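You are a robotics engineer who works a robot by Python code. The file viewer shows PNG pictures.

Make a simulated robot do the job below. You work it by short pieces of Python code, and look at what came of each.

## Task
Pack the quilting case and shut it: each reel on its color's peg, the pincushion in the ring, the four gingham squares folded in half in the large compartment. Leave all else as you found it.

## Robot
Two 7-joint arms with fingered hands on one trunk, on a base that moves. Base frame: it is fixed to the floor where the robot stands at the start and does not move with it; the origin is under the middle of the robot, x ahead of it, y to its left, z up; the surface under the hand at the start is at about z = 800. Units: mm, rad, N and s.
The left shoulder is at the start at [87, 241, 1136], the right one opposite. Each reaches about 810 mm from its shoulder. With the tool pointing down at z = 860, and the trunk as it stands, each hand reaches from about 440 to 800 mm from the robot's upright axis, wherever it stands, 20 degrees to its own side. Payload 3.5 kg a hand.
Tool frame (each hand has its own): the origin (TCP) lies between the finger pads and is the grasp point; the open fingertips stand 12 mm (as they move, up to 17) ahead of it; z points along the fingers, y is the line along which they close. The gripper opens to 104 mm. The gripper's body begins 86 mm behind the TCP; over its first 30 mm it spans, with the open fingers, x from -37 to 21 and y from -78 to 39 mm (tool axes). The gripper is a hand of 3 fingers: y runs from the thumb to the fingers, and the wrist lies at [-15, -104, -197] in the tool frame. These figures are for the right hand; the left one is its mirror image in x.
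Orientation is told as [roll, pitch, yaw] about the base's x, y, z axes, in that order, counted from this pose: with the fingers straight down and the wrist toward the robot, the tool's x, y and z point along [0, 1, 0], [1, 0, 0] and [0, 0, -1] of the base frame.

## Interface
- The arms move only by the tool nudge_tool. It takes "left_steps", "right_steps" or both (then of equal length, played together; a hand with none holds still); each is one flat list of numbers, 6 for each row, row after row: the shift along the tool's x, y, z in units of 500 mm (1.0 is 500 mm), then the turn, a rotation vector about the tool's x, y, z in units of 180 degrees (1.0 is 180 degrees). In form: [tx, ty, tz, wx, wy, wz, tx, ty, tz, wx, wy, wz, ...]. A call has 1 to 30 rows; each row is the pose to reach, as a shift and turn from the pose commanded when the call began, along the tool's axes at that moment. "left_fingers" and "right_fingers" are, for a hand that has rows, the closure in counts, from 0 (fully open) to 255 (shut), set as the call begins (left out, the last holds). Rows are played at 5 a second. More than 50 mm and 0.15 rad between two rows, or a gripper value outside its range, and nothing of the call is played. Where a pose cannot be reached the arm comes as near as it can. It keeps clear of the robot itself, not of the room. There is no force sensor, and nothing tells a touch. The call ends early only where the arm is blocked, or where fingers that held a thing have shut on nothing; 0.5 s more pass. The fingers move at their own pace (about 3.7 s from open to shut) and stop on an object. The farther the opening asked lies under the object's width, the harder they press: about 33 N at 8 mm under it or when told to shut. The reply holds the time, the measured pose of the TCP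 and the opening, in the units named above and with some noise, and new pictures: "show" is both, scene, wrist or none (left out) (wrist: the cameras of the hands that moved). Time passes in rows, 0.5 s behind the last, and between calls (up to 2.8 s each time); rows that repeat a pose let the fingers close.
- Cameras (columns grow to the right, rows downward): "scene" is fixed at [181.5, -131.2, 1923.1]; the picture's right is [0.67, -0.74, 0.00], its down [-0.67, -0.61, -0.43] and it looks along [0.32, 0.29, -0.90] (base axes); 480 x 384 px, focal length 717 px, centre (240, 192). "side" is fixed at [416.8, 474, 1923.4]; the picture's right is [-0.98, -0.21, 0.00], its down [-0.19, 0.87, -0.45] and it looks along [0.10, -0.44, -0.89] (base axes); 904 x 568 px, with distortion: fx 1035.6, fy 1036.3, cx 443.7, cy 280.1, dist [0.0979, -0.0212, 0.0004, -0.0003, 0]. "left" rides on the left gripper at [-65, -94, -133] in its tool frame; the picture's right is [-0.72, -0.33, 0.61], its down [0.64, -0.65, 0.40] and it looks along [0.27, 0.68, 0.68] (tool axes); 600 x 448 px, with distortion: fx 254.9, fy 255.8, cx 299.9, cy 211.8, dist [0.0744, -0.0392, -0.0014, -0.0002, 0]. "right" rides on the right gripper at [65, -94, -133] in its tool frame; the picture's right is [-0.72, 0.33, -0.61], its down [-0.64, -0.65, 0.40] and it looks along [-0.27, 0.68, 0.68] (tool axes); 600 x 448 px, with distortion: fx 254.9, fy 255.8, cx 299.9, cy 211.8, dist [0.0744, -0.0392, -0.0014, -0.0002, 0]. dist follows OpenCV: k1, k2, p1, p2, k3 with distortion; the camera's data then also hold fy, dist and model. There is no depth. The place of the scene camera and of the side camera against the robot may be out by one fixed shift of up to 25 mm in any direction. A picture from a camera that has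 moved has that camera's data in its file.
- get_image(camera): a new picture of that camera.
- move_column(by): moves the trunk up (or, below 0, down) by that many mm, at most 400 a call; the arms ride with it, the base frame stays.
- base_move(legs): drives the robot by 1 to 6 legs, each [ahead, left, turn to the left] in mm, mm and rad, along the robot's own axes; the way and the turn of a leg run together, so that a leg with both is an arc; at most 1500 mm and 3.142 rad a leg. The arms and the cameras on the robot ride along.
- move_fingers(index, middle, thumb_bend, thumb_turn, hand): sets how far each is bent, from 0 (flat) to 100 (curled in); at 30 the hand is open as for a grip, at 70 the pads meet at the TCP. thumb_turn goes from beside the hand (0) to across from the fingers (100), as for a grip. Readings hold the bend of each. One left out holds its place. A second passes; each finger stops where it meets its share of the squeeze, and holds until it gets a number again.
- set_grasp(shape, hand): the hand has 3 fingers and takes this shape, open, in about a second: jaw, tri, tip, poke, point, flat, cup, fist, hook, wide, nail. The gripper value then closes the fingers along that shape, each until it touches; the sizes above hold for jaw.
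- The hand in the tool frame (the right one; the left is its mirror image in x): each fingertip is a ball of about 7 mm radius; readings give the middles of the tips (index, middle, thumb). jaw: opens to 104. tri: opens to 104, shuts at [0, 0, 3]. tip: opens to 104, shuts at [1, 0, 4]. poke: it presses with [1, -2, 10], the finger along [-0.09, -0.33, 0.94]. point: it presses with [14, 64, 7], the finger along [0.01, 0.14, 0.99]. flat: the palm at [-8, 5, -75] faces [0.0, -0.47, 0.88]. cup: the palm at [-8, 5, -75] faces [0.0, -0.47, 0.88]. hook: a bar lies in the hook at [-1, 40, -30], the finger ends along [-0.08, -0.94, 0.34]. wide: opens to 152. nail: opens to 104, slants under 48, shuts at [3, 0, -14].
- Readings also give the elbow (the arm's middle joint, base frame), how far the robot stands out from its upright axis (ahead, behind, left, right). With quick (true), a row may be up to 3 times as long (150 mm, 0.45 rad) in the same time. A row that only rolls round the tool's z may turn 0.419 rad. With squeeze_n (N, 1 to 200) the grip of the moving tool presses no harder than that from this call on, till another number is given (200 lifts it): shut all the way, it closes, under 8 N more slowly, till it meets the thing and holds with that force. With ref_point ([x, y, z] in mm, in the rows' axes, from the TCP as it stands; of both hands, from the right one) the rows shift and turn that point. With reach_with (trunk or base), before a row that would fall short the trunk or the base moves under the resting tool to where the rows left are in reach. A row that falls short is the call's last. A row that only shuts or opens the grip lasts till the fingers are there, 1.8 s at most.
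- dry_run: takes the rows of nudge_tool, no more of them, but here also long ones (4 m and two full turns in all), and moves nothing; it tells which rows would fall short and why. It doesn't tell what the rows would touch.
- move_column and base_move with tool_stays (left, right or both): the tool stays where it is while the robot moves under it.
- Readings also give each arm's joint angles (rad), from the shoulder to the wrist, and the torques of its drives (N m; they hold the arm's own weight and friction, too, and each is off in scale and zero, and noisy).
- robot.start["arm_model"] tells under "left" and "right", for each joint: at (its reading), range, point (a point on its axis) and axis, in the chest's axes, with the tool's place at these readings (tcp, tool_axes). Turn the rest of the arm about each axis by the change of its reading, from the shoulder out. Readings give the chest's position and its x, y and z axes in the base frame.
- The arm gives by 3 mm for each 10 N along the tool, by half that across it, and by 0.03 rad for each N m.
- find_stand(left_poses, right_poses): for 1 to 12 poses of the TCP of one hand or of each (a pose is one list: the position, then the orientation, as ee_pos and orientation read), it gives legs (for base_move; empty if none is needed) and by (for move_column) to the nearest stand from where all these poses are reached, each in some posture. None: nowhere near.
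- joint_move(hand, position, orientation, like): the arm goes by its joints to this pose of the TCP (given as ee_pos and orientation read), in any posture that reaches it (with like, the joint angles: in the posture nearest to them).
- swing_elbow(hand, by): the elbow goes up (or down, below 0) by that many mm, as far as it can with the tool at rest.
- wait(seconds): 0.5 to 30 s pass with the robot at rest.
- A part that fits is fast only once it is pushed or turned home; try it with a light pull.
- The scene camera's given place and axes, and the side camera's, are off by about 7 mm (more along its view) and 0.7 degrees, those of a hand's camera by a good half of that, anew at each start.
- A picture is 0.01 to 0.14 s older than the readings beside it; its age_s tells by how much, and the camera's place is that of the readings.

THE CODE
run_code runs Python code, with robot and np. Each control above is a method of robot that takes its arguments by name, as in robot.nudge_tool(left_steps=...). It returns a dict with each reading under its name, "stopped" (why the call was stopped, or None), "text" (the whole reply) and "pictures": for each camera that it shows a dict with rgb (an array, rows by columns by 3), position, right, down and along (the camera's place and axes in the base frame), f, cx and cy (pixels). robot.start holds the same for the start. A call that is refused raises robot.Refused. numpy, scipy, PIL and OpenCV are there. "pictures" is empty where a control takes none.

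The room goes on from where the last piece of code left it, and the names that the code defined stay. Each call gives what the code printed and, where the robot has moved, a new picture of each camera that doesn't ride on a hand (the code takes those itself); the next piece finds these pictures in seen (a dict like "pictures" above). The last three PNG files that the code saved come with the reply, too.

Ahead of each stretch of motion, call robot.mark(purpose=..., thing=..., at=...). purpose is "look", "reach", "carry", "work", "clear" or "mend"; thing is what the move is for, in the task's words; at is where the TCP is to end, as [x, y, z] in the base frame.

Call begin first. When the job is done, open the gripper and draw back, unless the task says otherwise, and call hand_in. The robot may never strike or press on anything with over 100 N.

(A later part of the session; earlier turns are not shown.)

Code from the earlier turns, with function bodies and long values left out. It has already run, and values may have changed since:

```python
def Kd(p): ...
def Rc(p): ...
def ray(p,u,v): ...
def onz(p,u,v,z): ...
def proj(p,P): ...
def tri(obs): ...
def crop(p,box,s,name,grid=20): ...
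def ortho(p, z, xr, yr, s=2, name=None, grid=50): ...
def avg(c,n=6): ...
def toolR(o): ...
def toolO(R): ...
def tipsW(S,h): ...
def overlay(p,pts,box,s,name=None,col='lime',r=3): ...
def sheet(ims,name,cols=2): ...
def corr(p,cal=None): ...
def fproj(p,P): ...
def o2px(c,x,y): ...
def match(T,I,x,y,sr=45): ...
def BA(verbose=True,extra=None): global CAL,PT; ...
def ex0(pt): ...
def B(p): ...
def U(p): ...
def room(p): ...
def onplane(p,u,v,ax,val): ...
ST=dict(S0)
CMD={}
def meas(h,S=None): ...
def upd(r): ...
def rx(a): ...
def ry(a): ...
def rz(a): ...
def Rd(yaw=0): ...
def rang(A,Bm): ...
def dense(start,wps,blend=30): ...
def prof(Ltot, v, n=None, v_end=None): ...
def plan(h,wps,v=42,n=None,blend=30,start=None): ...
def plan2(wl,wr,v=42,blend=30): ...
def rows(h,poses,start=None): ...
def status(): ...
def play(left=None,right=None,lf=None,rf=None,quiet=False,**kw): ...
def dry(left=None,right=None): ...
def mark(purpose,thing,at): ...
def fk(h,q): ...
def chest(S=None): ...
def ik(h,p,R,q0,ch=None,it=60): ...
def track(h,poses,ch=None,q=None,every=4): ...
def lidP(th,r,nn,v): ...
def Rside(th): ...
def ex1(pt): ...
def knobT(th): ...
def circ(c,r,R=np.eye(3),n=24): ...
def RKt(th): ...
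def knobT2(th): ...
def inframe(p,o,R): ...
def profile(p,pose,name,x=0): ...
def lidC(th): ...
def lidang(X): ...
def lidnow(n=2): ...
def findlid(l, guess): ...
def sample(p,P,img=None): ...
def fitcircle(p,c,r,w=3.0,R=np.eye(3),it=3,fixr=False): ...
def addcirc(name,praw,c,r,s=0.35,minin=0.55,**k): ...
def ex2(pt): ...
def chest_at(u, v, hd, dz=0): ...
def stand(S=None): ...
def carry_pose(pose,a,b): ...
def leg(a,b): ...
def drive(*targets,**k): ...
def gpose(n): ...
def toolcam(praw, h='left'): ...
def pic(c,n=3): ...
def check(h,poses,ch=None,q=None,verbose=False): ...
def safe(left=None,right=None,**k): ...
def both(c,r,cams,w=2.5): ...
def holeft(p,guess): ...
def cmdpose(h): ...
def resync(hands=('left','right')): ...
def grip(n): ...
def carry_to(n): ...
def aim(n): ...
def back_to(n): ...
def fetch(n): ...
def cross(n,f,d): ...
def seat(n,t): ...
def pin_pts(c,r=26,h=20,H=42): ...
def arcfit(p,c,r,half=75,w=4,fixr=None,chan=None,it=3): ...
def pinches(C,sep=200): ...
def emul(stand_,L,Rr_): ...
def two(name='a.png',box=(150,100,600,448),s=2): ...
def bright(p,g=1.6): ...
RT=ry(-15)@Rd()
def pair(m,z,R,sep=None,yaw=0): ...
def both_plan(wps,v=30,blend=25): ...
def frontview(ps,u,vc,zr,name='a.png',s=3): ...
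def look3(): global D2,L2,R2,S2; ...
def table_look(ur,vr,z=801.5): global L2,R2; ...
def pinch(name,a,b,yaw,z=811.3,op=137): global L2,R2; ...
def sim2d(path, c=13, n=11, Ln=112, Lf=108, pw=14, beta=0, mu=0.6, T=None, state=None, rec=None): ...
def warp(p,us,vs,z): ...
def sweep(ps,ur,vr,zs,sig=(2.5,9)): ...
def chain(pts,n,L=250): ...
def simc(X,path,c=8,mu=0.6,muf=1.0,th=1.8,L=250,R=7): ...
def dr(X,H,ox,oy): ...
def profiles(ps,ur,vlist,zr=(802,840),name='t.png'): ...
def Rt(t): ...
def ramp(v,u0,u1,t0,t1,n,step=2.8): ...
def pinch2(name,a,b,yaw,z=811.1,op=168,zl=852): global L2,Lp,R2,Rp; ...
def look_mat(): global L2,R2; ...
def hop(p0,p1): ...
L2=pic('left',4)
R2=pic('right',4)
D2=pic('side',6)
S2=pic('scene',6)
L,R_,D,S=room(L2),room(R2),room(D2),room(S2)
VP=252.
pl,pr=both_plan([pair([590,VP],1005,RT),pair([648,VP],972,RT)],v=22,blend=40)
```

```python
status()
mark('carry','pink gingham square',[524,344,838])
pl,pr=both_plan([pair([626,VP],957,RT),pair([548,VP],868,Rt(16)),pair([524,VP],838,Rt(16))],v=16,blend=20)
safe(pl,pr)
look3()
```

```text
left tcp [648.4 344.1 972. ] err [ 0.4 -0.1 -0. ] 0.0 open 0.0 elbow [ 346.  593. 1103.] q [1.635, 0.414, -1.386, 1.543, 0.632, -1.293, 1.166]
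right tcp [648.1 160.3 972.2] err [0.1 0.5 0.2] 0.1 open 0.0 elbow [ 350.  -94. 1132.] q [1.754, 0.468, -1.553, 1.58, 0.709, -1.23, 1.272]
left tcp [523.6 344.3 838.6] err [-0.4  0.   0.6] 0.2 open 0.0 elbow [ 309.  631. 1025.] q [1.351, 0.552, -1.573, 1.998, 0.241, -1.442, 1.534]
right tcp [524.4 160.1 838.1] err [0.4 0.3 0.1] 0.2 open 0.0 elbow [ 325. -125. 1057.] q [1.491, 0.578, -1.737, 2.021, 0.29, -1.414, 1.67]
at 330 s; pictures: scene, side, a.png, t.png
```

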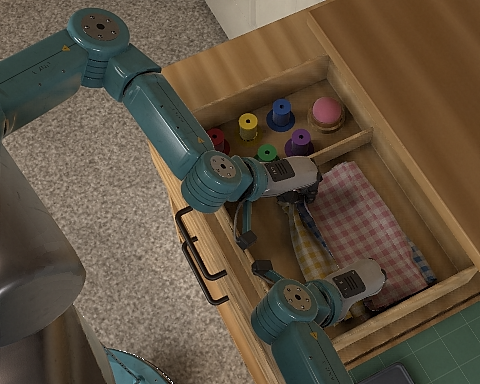

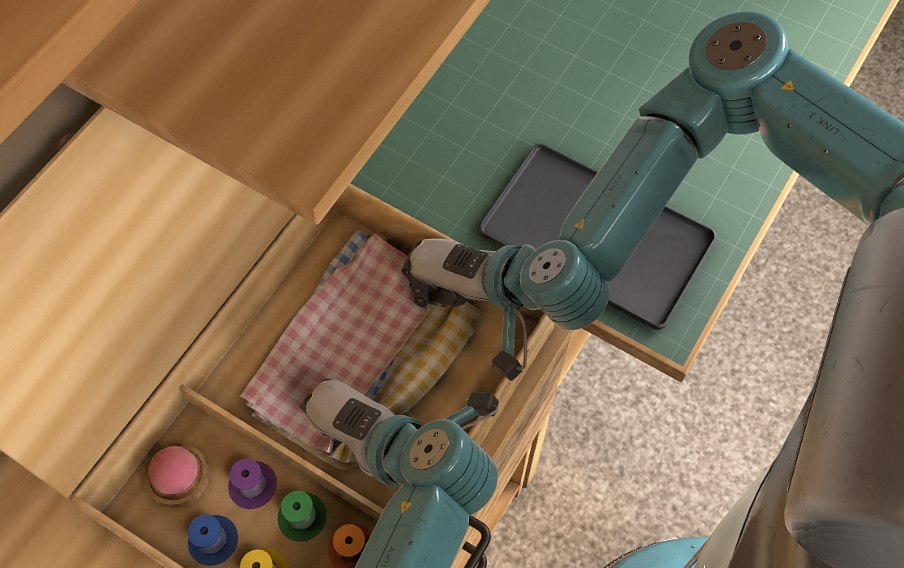

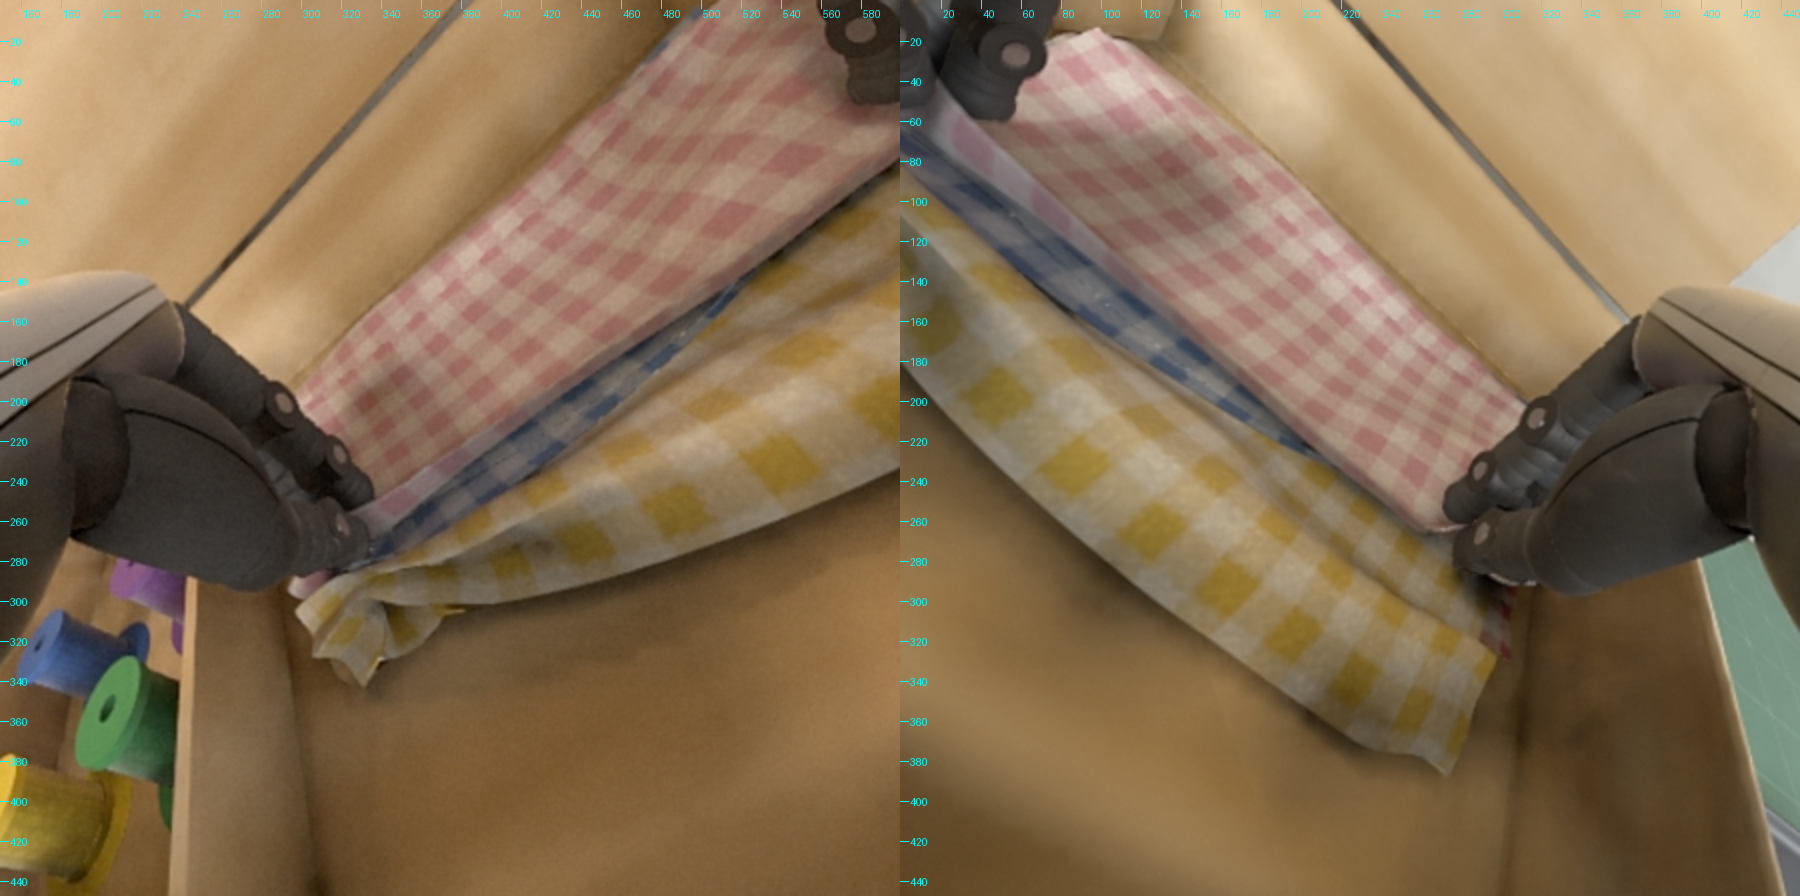

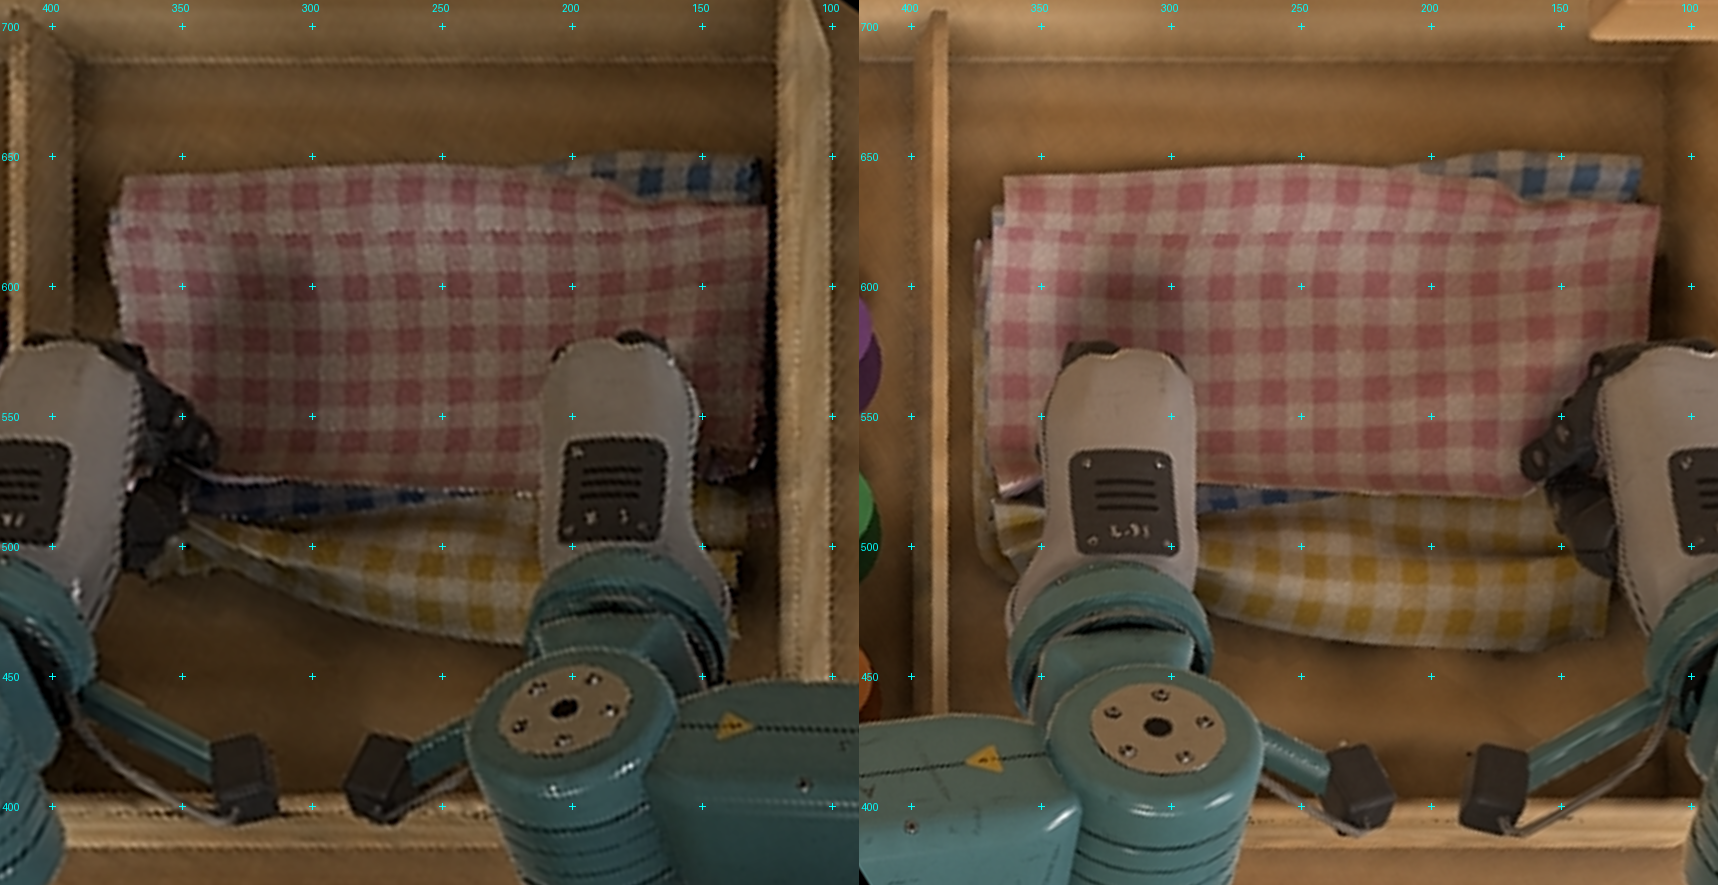

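```python
mark('carry','pink gingham square',[536,344,833])
safe(*plan2([([536,344,833],Rt(14))],[([530,160,833],Rt(14))],v=6),quiet=True)
mark('clear','pink gingham square',[490,345,950])
play([CMD['left']],[CMD['right']],lf=165,rf=165,quiet=True)
pl,pr=both_plan([pair([527,VP],875,RT),pair([490,VP],950,RT,190)],v=26,blend=25)
safe(pl,pr)
look3()
```

```text
left tcp [490.  347.  950.2] err [0.  0.  0.2] 0.2 open 36.7 elbow [ 322.  639. 1078.] q [1.538, 0.579, -1.408, 2.229, 0.531, -1.693, 1.48]
right tcp [490.  157.5 950.4] err [0.  0.5 0.4] 0.2 open 36.7 elbow [ 329. -137. 1117.] q [1.702, 0.627, -1.58, 2.255, 0.6, -1.623, 1.616]
at 336 s; pictures: scene, side, a.png, t.png
```

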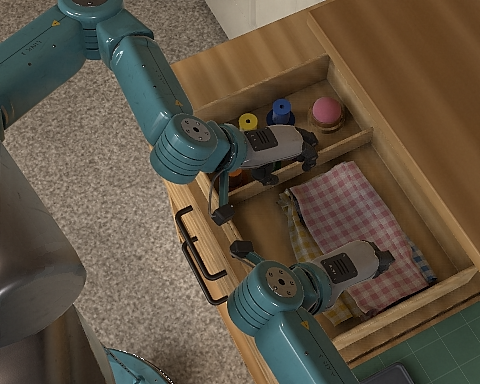

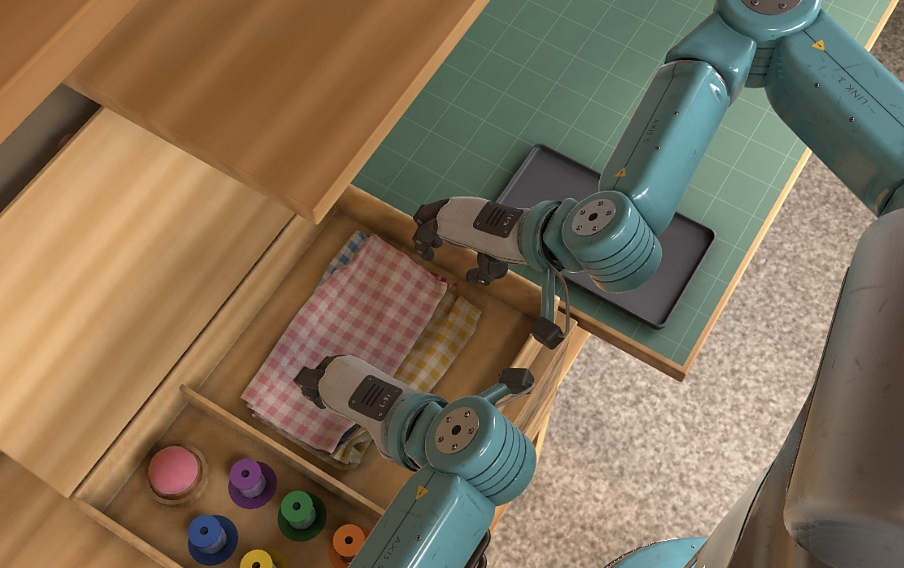

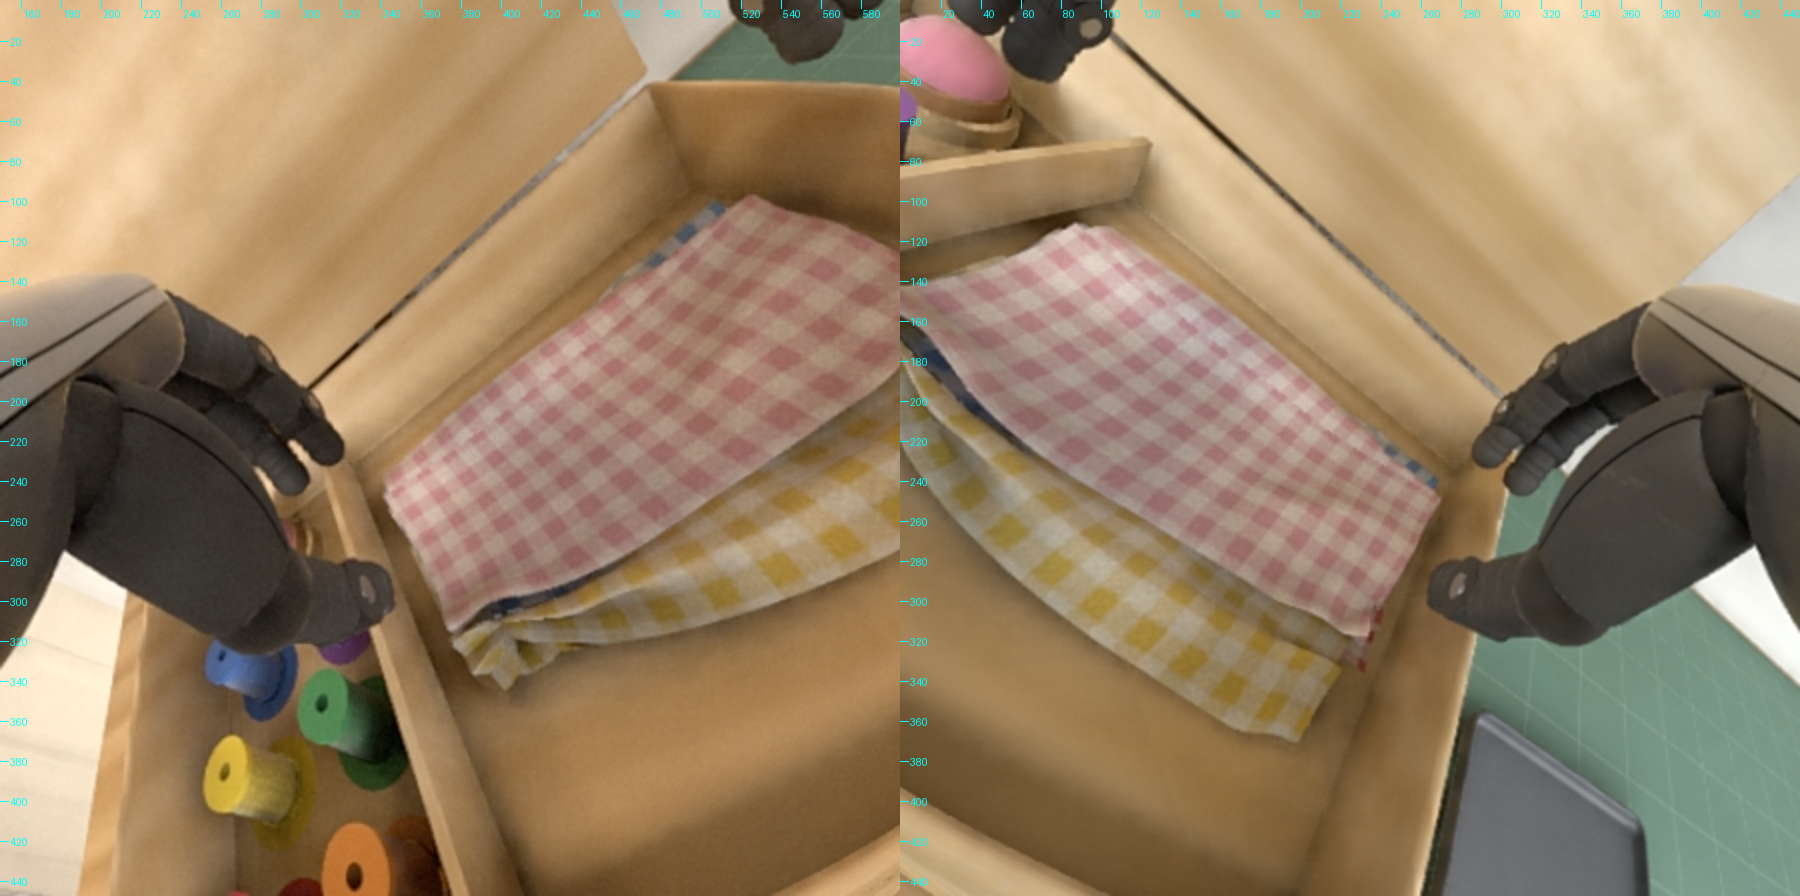

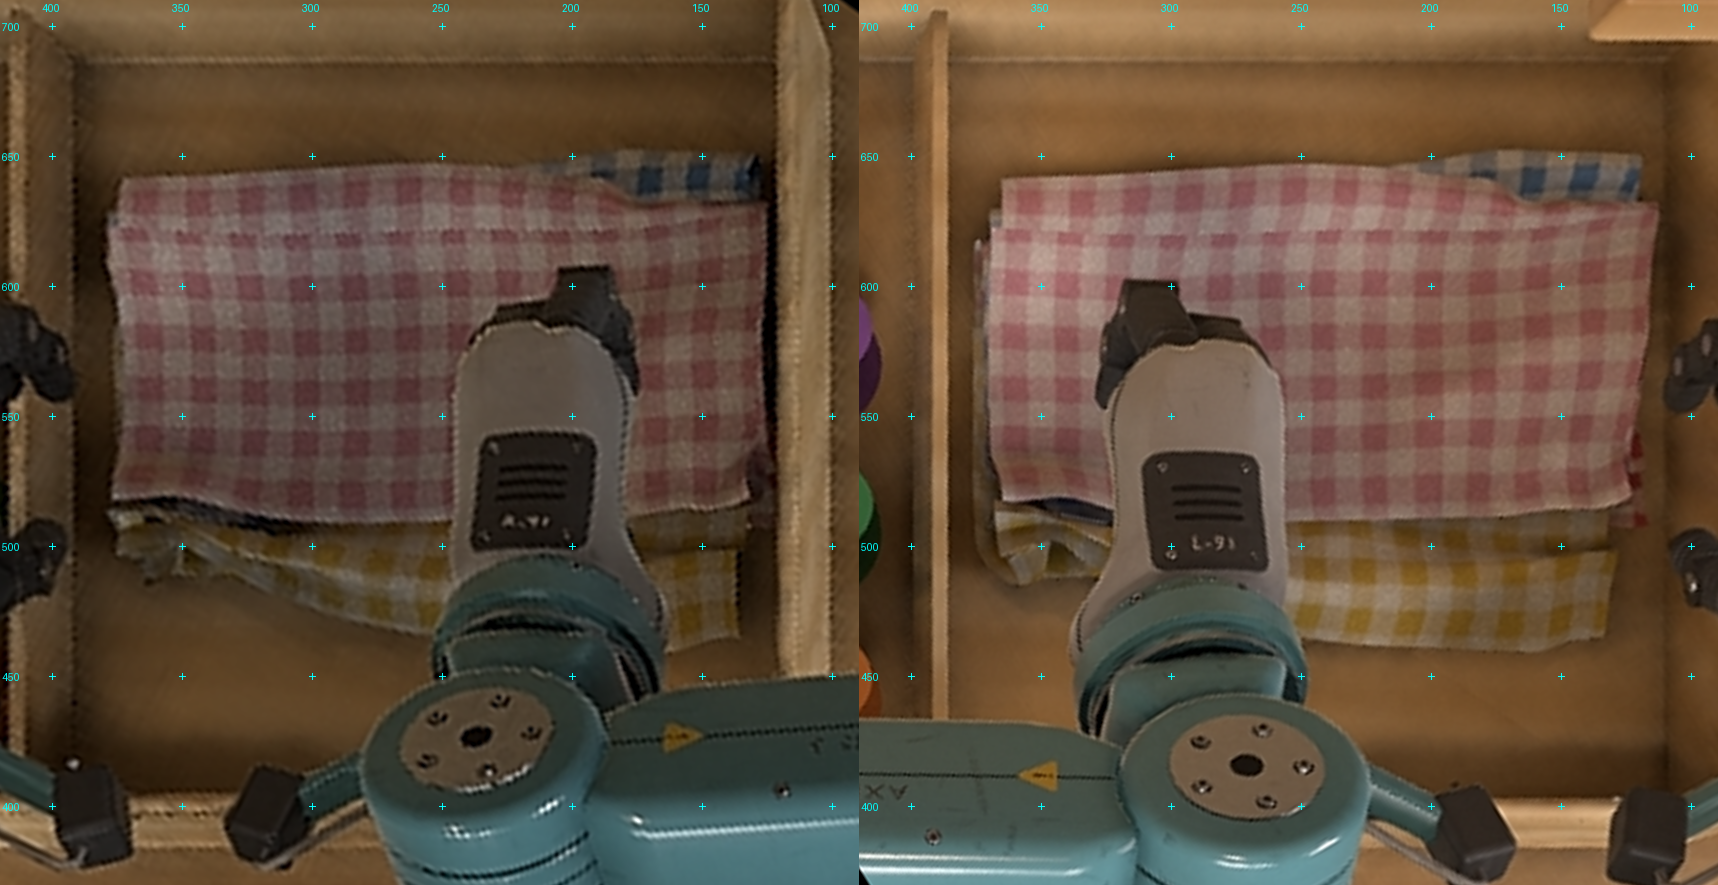

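```python
l=room(pic('left',3));print('lid',findlid(l,98))
zs=np.arange(802,875,1.);us,vs,C=sweep([room(L2),room(R2),room(D2)],(460,660),(125,375),zs)
Z=zs[C.argmax(0)];ok=C.max(0)>0.9;print('stack top',np.percentile(Z[ok],[50,90,99]),ok.mean().round(2))
def kT(th): return knobT2(th)-[4,0,0]
def Rs_(t): return Rside(min(97,t+5.5*max(0,91-t)/45.5))
s0=stand();s1=np.array([-10,0,19.9]);ch=chest_at(*s1)
cl,cr=carry_pose(CMD['left'],s0,s1),carry_pose(CMD['right'],s0,s1);print(cl[0].round(),cr[0].round())
WAIT=([400,370,1090],Rd(-45))
pr=plan('right',[([600,50,1060],rz(8)@rx(50)@Rt(8)),(lidP(99,252,5.5,55),Rside(97))],start=cr)
pr2=[(lidP(99,252,5.5,v),Rside(97)) for v in (80,100,124)]+[(lidP(t,252,5.5,124),Rs_(t)) for t in np.linspace(99,45.5,16)]
print('z axis mid',(rz(8)@rx(50)@Rt(8))[:,2].round(2),Rside(97)[:,2])
track('right',pr+pr2,ch=ch,every=5)
p0=kT(45)
pl=plan('left',[WAIT],start=cl)+plan('left',[(p0+[-75,8,42],ry(-13)@Rd(-85)),(p0+[-28,0,42],RKt(45)),(p0,RKt(45))],start=(np.array(WAIT[0],float),WAIT[1]))+[(kT(t),RKt(t)) for t in np.linspace(45,0,12)]
track('left',pl,ch=ch,every=5)
```

```text
lid (np.float32(0.0), np.float64(111.75))
stack top [818. 825. 828.] 0.52
[443. 258. 950.] [505.  78. 950.]
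z axis mid [ 0.03  0.77 -0.64] [0. 1. 0.]
0 [509.  77. 955.] e 0.3 q [ 1.69  0.66 -1.56  2.26  0.6  -1.59  1.63] elb [ 449. -262. 1118.] wr [ 373.    7. 1118.]
5 [ 573.   58. 1029.] e 0.0 q [ 1.61  0.99 -1.31  2.15  0.8  -1.05  1.73] elb [ 411. -356. 1115.] wr [ 459.  -84. 1159.]
10 [ 670.   53. 1095.] e 0.1 q [ 1.51  1.01 -1.2   1.75  1.15 -0.49  1.7 ] elb [ 405. -362. 1101.] wr [ 566. -138. 1149.]
15 [ 739.   80. 1130.] e 0.1 q [ 1.5   0.8  -1.18  1.37  1.65 -0.25  1.38] elb [ 432. -307. 1088.] wr [ 633. -117. 1128.]
20 [ 708.  124. 1134.] e 0.0 q [ 1.44  0.74 -1.12  1.49  0.93 -0.24  1.97] elb [ 435. -291. 1072.] wr [ 603.  -73. 1122.]
25 [ 630.  124. 1126.] e 0.0 q [ 1.04  0.71 -0.75  1.82  0.39 -0.31  2.04] elb [ 400. -302.  993.] wr [ 532.  -73. 1086.]
30 [ 558.  124. 1094.] e 0.0 q [ 0.71  0.63 -0.57  2.01  0.05 -0.2   1.92] elb [ 348. -301.  927.] wr [ 475.  -73. 1030.]
33 [ 521.  124. 1066.] e 0.0 q [ 0.53  0.55 -0.51  2.04 -0.12 -0.05  1.81] elb [ 309. -296.  895.] wr [450. -73. 988.]
0 [441. 262. 955.] e 0.0 q [ 1.54  0.62 -1.4   2.24  0.56 -1.64  1.44] elb [ 180.  486. 1083.] wr [ 293.  233. 1120.]
5 [ 418.  322. 1030.] e 0.1 q [ 1.71  0.96 -1.23  2.1   1.31 -1.19  0.51] elb [  95.  540. 1136.] wr [ 301.  367. 1214.]
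10 [ 400.  370. 1090.] e 0.0 q [ 1.81  0.93 -1.14  1.69  1.87 -1.43 -0.3 ] elb [ 102.  536. 1159.] wr [ 337.  455. 1287.]
15 [ 424.  347. 1117.] e 0.0 q [ 1.83  0.76 -1.08  1.5   1.98 -1.54 -0.77] elb [ 145.  514. 1166.] wr [ 375.  447. 1311.]
20 [ 507.  326. 1097.] e 0.0 q [ 1.86  0.42 -1.12  0.96  1.95 -1.66 -1.31] elb [ 223.  445. 1176.] wr [ 477.  431. 1293.]
25 [ 472.  326. 1047.] e 0.0 q [ 1.7   0.61 -1.1   1.34  1.94 -1.52 -1.22] elb [ 184.  489. 1134.] wr [ 436.  431. 1241.]
30 [428. 326. 960.] e 0.0 q [ 1.48  0.83 -1.11  1.69  1.87 -1.3  -1.23] elb [ 125.  522. 1085.] wr [ 381.  431. 1152.]
33 [417. 326. 902.] e 0.0 q [ 1.36  0.86 -1.15  1.73  1.82 -1.19 -1.29] elb [ 109.  525. 1062.] wr [ 370.  431. 1095.]
at 336 s; pictures: none, as the robot has not moved
```

```python
mark('reach','lid of the quilting case',[505,78,950])
drive([-12,0,19.9])
D2=pic('side',3)
print(proj(room(D2),[lidP(100,308,-1,549.5),lidP(100,308,-1,400),lidP(100,3,-1,549.5)]).round())
overlay(room(D2),[lidP(100,308,-1,v) for v in (549.5,500,450,400)]+[lidP(100,r,-1,549.5) for r in (3,100,200)],(0,0,450,568),2,'a.png')
```

```text
legs [[-35.574, -249.627, 0.332]] stopped None stand [-16.   10.8  19.7]
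left tcp [439.1 265.6 950.4] err [ 0.2 -0.4  0.5] 0.0 open 36.7 elbow [ 185.  486. 1078.] q [1.538, 0.579, -1.408, 2.229, 0.532, -1.693, 1.48]
right tcp [501.5  86.6 950.3] err [-0.1  0.2 -0.1] 0.0 open 36.7 elbow [ 446. -245. 1117.] q [1.702, 0.627, -1.58, 2.253, 0.6, -1.623, 1.614]
[[-125.  352.]
 [  18.  203.]
 [  68.  495.]]
at 338 s; pictures: scene, side, a.png
```

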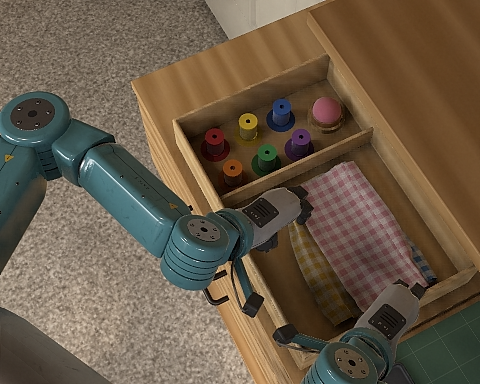

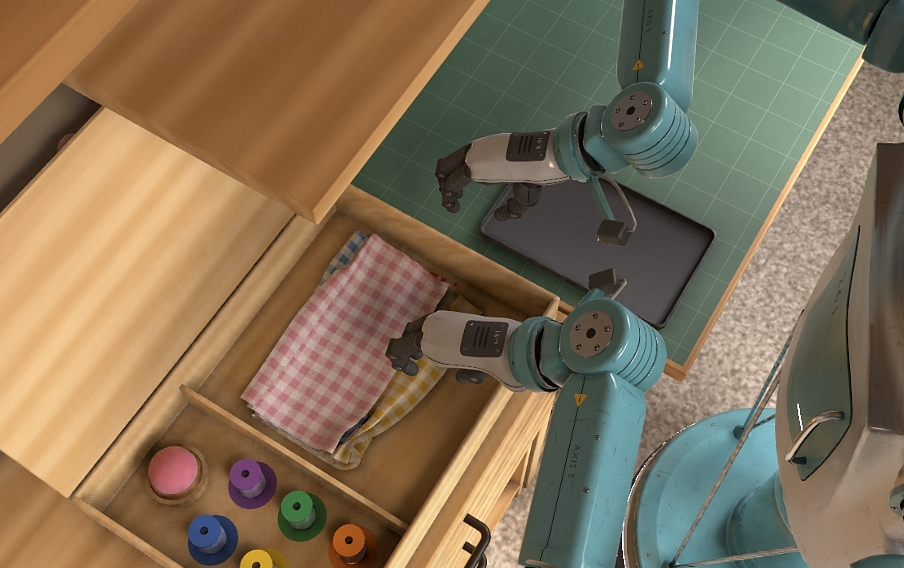

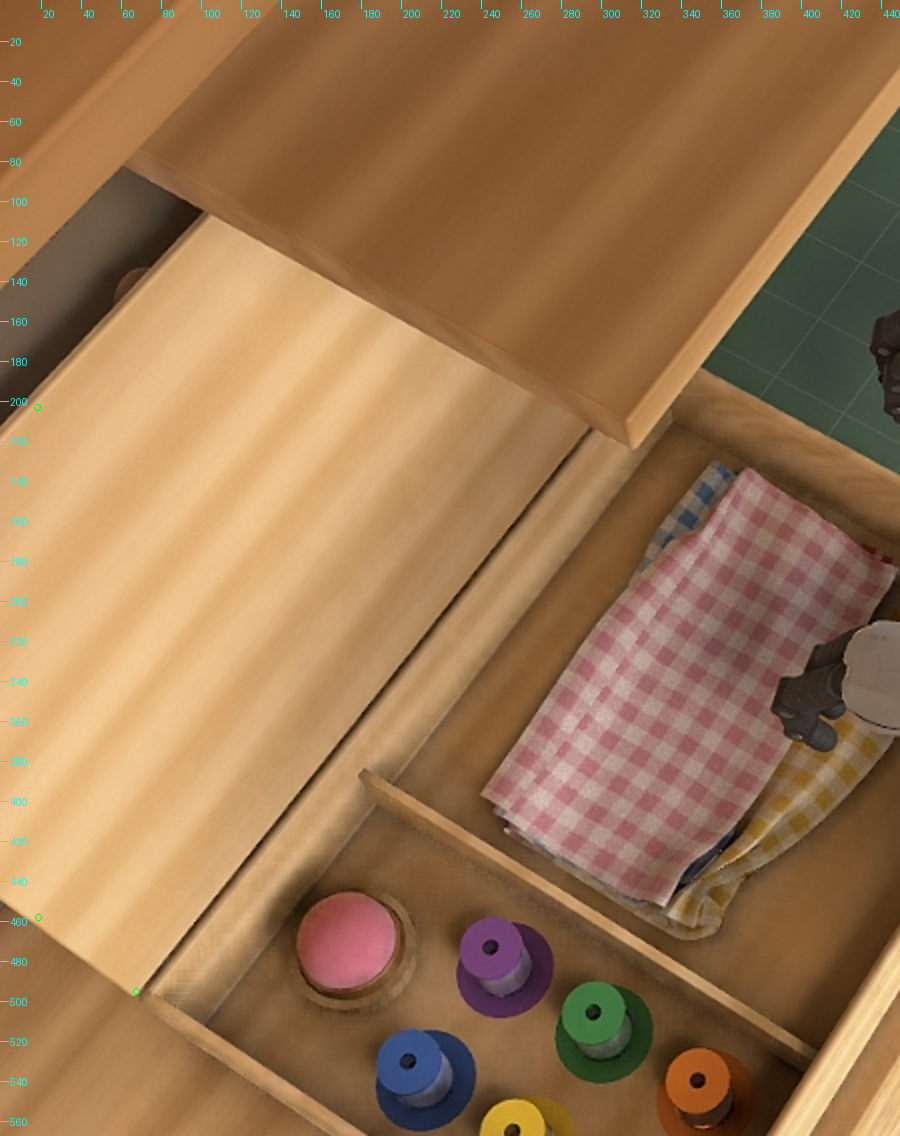

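```python
mark('reach','lid of the quilting case',lidP(99,252,5.5,124))
upd(robot.set_grasp(shape='tip',hand='left'))
WAIT=([392,368,1100],Rd(-50))
pl,pr=plan2([WAIT],[([600,50,1060],rz(8)@rx(50)@Rt(8)),(lidP(99,252,5.5,62),Rside(97))],v=40,blend=30)
safe(pl,pr,lf=135,rf=115)
L2=pic('left',3);R2=pic('right',3);print(findlid(room(L2),98))
sheet([overlay(room(L2),lidC(100),(0,0,600,448),1.5),overlay(room(R2),lidC(100)+[lidP(100,252,2,104),lidP(100,252,2,124)],(0,0,600,448),1.5)],'a.png')
```

```text
left tcp [ 392.5  367.7 1100.1] err [ 0.5 -0.3  0.1] 0.3 open 47.9 elbow [ 109.  539. 1155.] q [1.801, 0.883, -1.068, 1.667, 1.892, -1.492, -0.347]
right tcp [ 738.9   61.6 1130.2] err [ 0.  -0.4  0.2] 0.3 open 55.1 elbow [ 421. -310. 1076.] q [1.438, 0.833, -1.056, 1.36, 1.758, -0.316, 1.215]
(np.float32(81.974655), np.float64(100.0))
Traceback (most recent call last):
  File "code125", line 8, in <module>
    sheet([overlay(room(L2),lidC(100),(0,0,600,448),1.5),overlay(room(R2),lidC(100)+[lidP(100,252,2,104),lidP(100,252,2,124)],(0,0,600,448),1.5)],'a.png')
           ~~~~~~~^^^^^^^^^^^^^^^^^^^^^^^^^^^^^^^^^^^^^^
  File "code4", line 11, in overlay
    im=Image.fromarray(p['rgb']).crop(box); im=im.resize((im.width*s,im.height*s),Image.BICUBIC); d=ImageDraw.Draw(im)
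                                               ~~~~~~~~~^^^^^^^^^^^^^^^^^^^^^^^^^^^^^^^^^^^^^^^^
TypeError: 'float' object cannot be interpreted as an integer
at 343 s; pictures: scene, side
```

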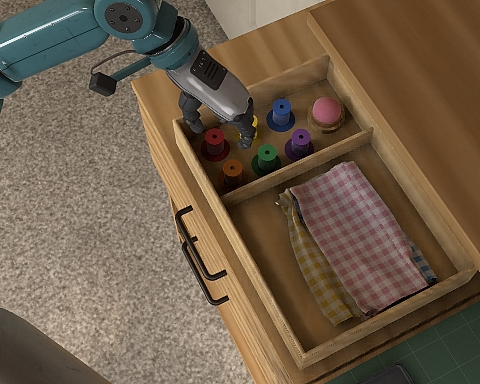

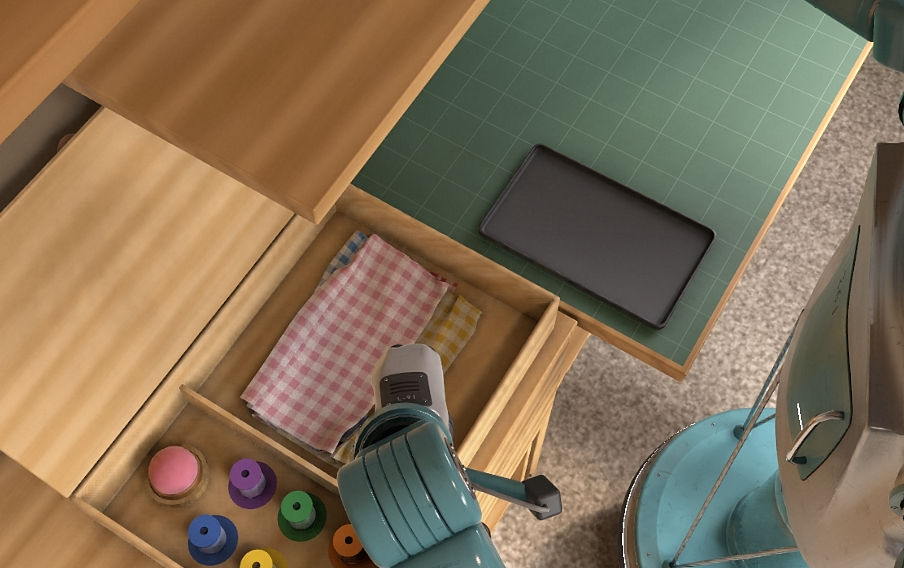

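```python
S2=pic('scene',6)
sheet([overlay(room(L2),lidC(100),(0,0,450,448),2),overlay(room(R2),lidC(100)+[lidP(100,252,2,104),lidP(100,252,2,124)],(50,0,500,448),2)],'a.png')
overlay(bright(room(S2),1.5),[],(170,50,480,370),5,'t.png')
```

```text
at 343 s; pictures: a.png, t.png
```

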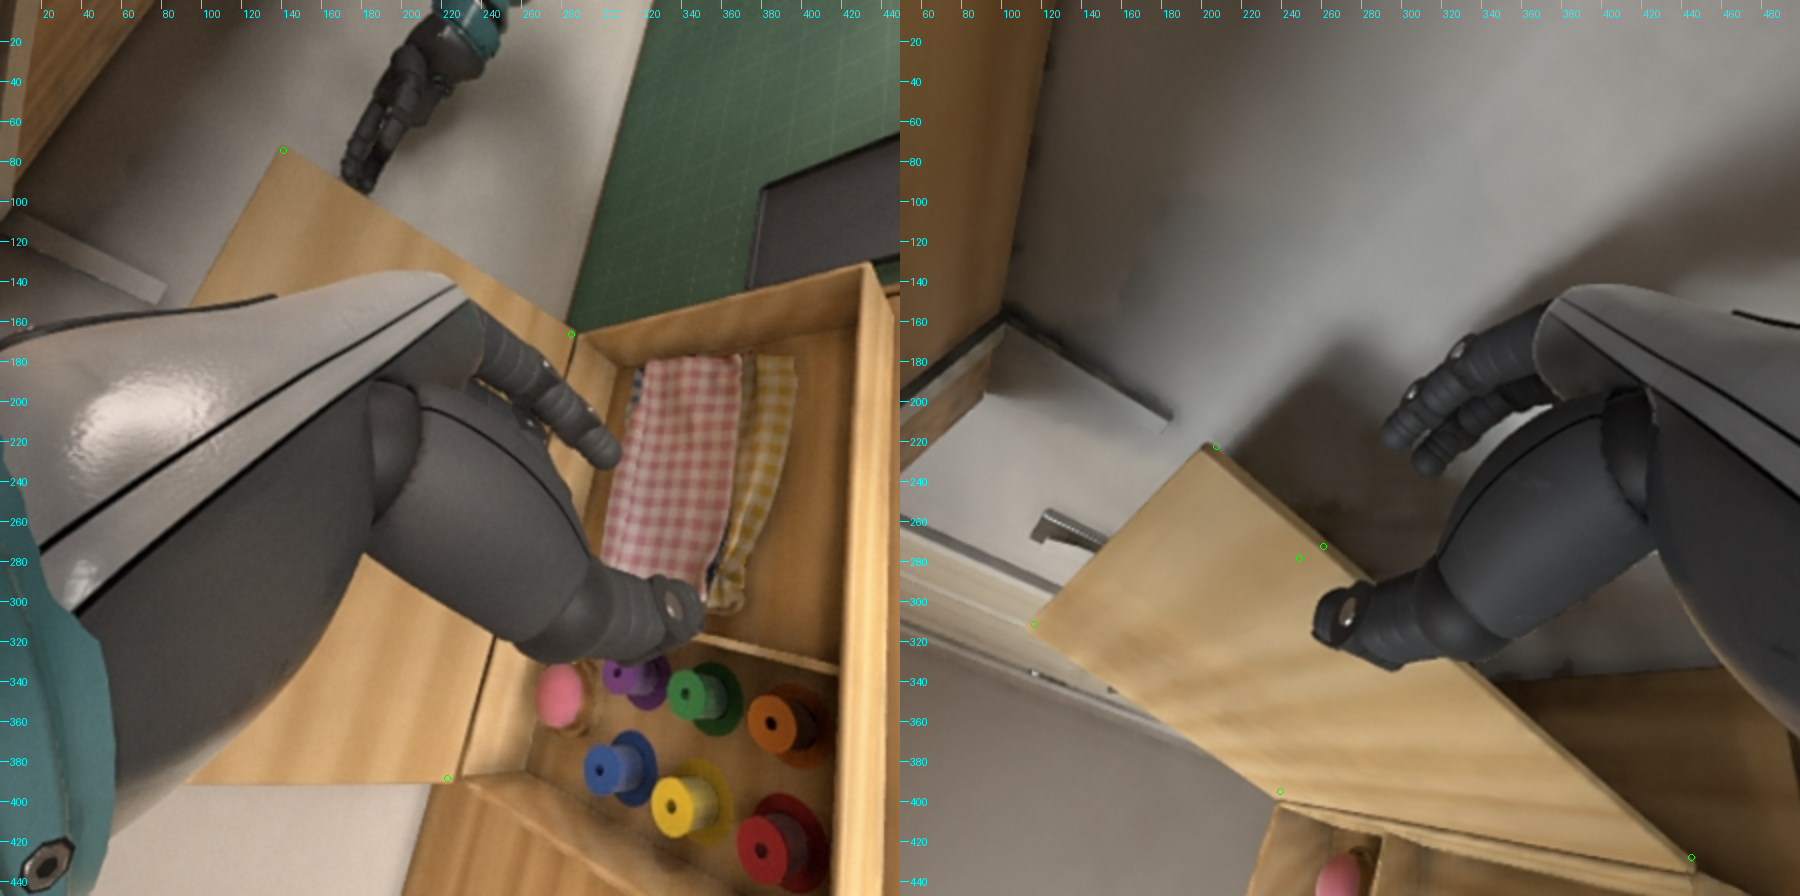

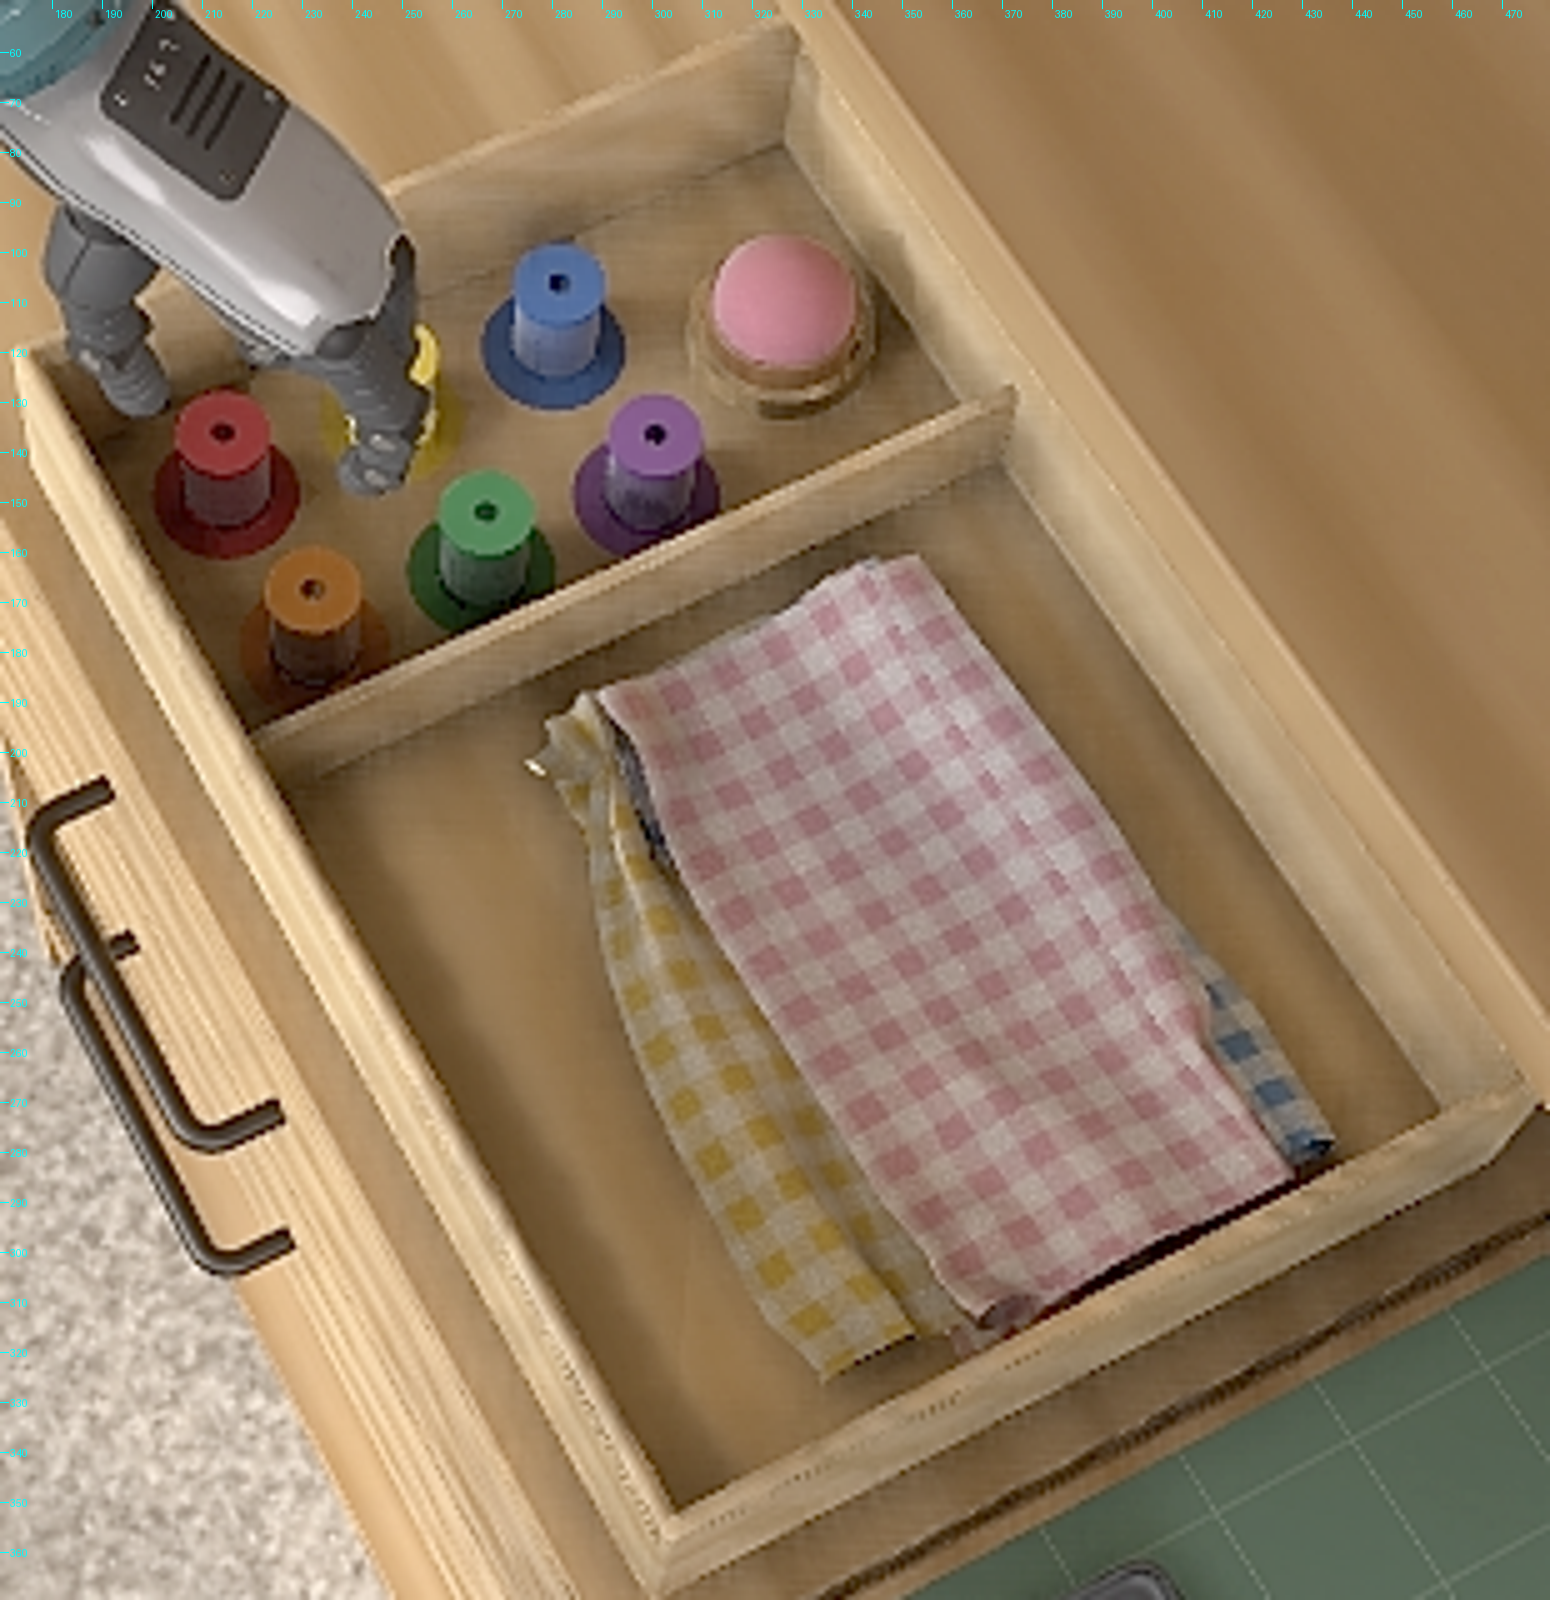

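```python
safe(None,plan('right',[(lidP(99,252,5.5,124),Rside(97))],v=22),rf=150,quiet=True)
play(None,[CMD['right']],rf=218,squeeze_n=15)
print(ST['right_fingertips'])
assert 10<ST['right_opening']<20
mark('work','lid of the quilting case',lidP(45.5,252,5.5,124))
safe(None,plan('right',[(lidP(t,252,5.5,124),Rs_(t)) for t in np.linspace(96,45.5,18)],v=16,blend=10))
print(ST['right_fingertips'])
L2=pic('left',4);R2=pic('right',3);D2=pic('side',4);S2=pic('scene',4)
K=lambda th:[lidP(th,278.9,26,327.3),lidP(th,278.9,5,327.3)]
sheet([overlay(room(L2),lidC(45.5)+K(45.5),(0,0,450,448),2),overlay(room(R2),lidC(45.5),(50,0,500,448),2)],'a.png')
print(proj(room(D2),K(45.5)).round(),proj(room(S2),K(45.5)).round(),proj(room(L2),K(45.5)).round())
```

```text
left tcp [ 392.1  367.5 1100.5] err [ 0.1 -0.5  0.5] 0.3 open 47.9 elbow [ 110.  540. 1155.] q [1.803, 0.883, -1.068, 1.667, 1.894, -1.494, -0.346]
right tcp [ 738.5  123.9 1130.3] err [-0.3 -0.1  0.3] 0.3 open 15.5 elbow [ 438. -270. 1089.] q [1.548, 0.702, -1.215, 1.293, 1.513, -0.232, 1.504]
[[7.6, 13.3, 3.2], [-9.3, 10.5, 3.5], [0.6, -10.5, 1.0]]
left tcp [ 392.3  367.6 1100.4] err [ 0.3 -0.4  0.4] 0.3 open 47.9 elbow [ 110.  540. 1155.] q [1.805, 0.883, -1.068, 1.667, 1.894, -1.494, -0.346]
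right tcp [ 520.9  124.1 1065. ] err [-0.4  0.1 -0.6] 0.2 open 15.8 elbow [ 306. -296.  896.] q [0.536, 0.578, -0.499, 2.042, 0.014, -0.035, 1.703]
[[9.3, 15.6, 4.4], [-8.8, 15.5, 3.8], [0.5, -15.3, 2.7]]
[[322. 315.]
 [338. 331.]] [[319. 120.]
 [308. 131.]] [[225. 212.]
 [245. 217.]]
at 351 s; pictures: scene, side, a.png
```

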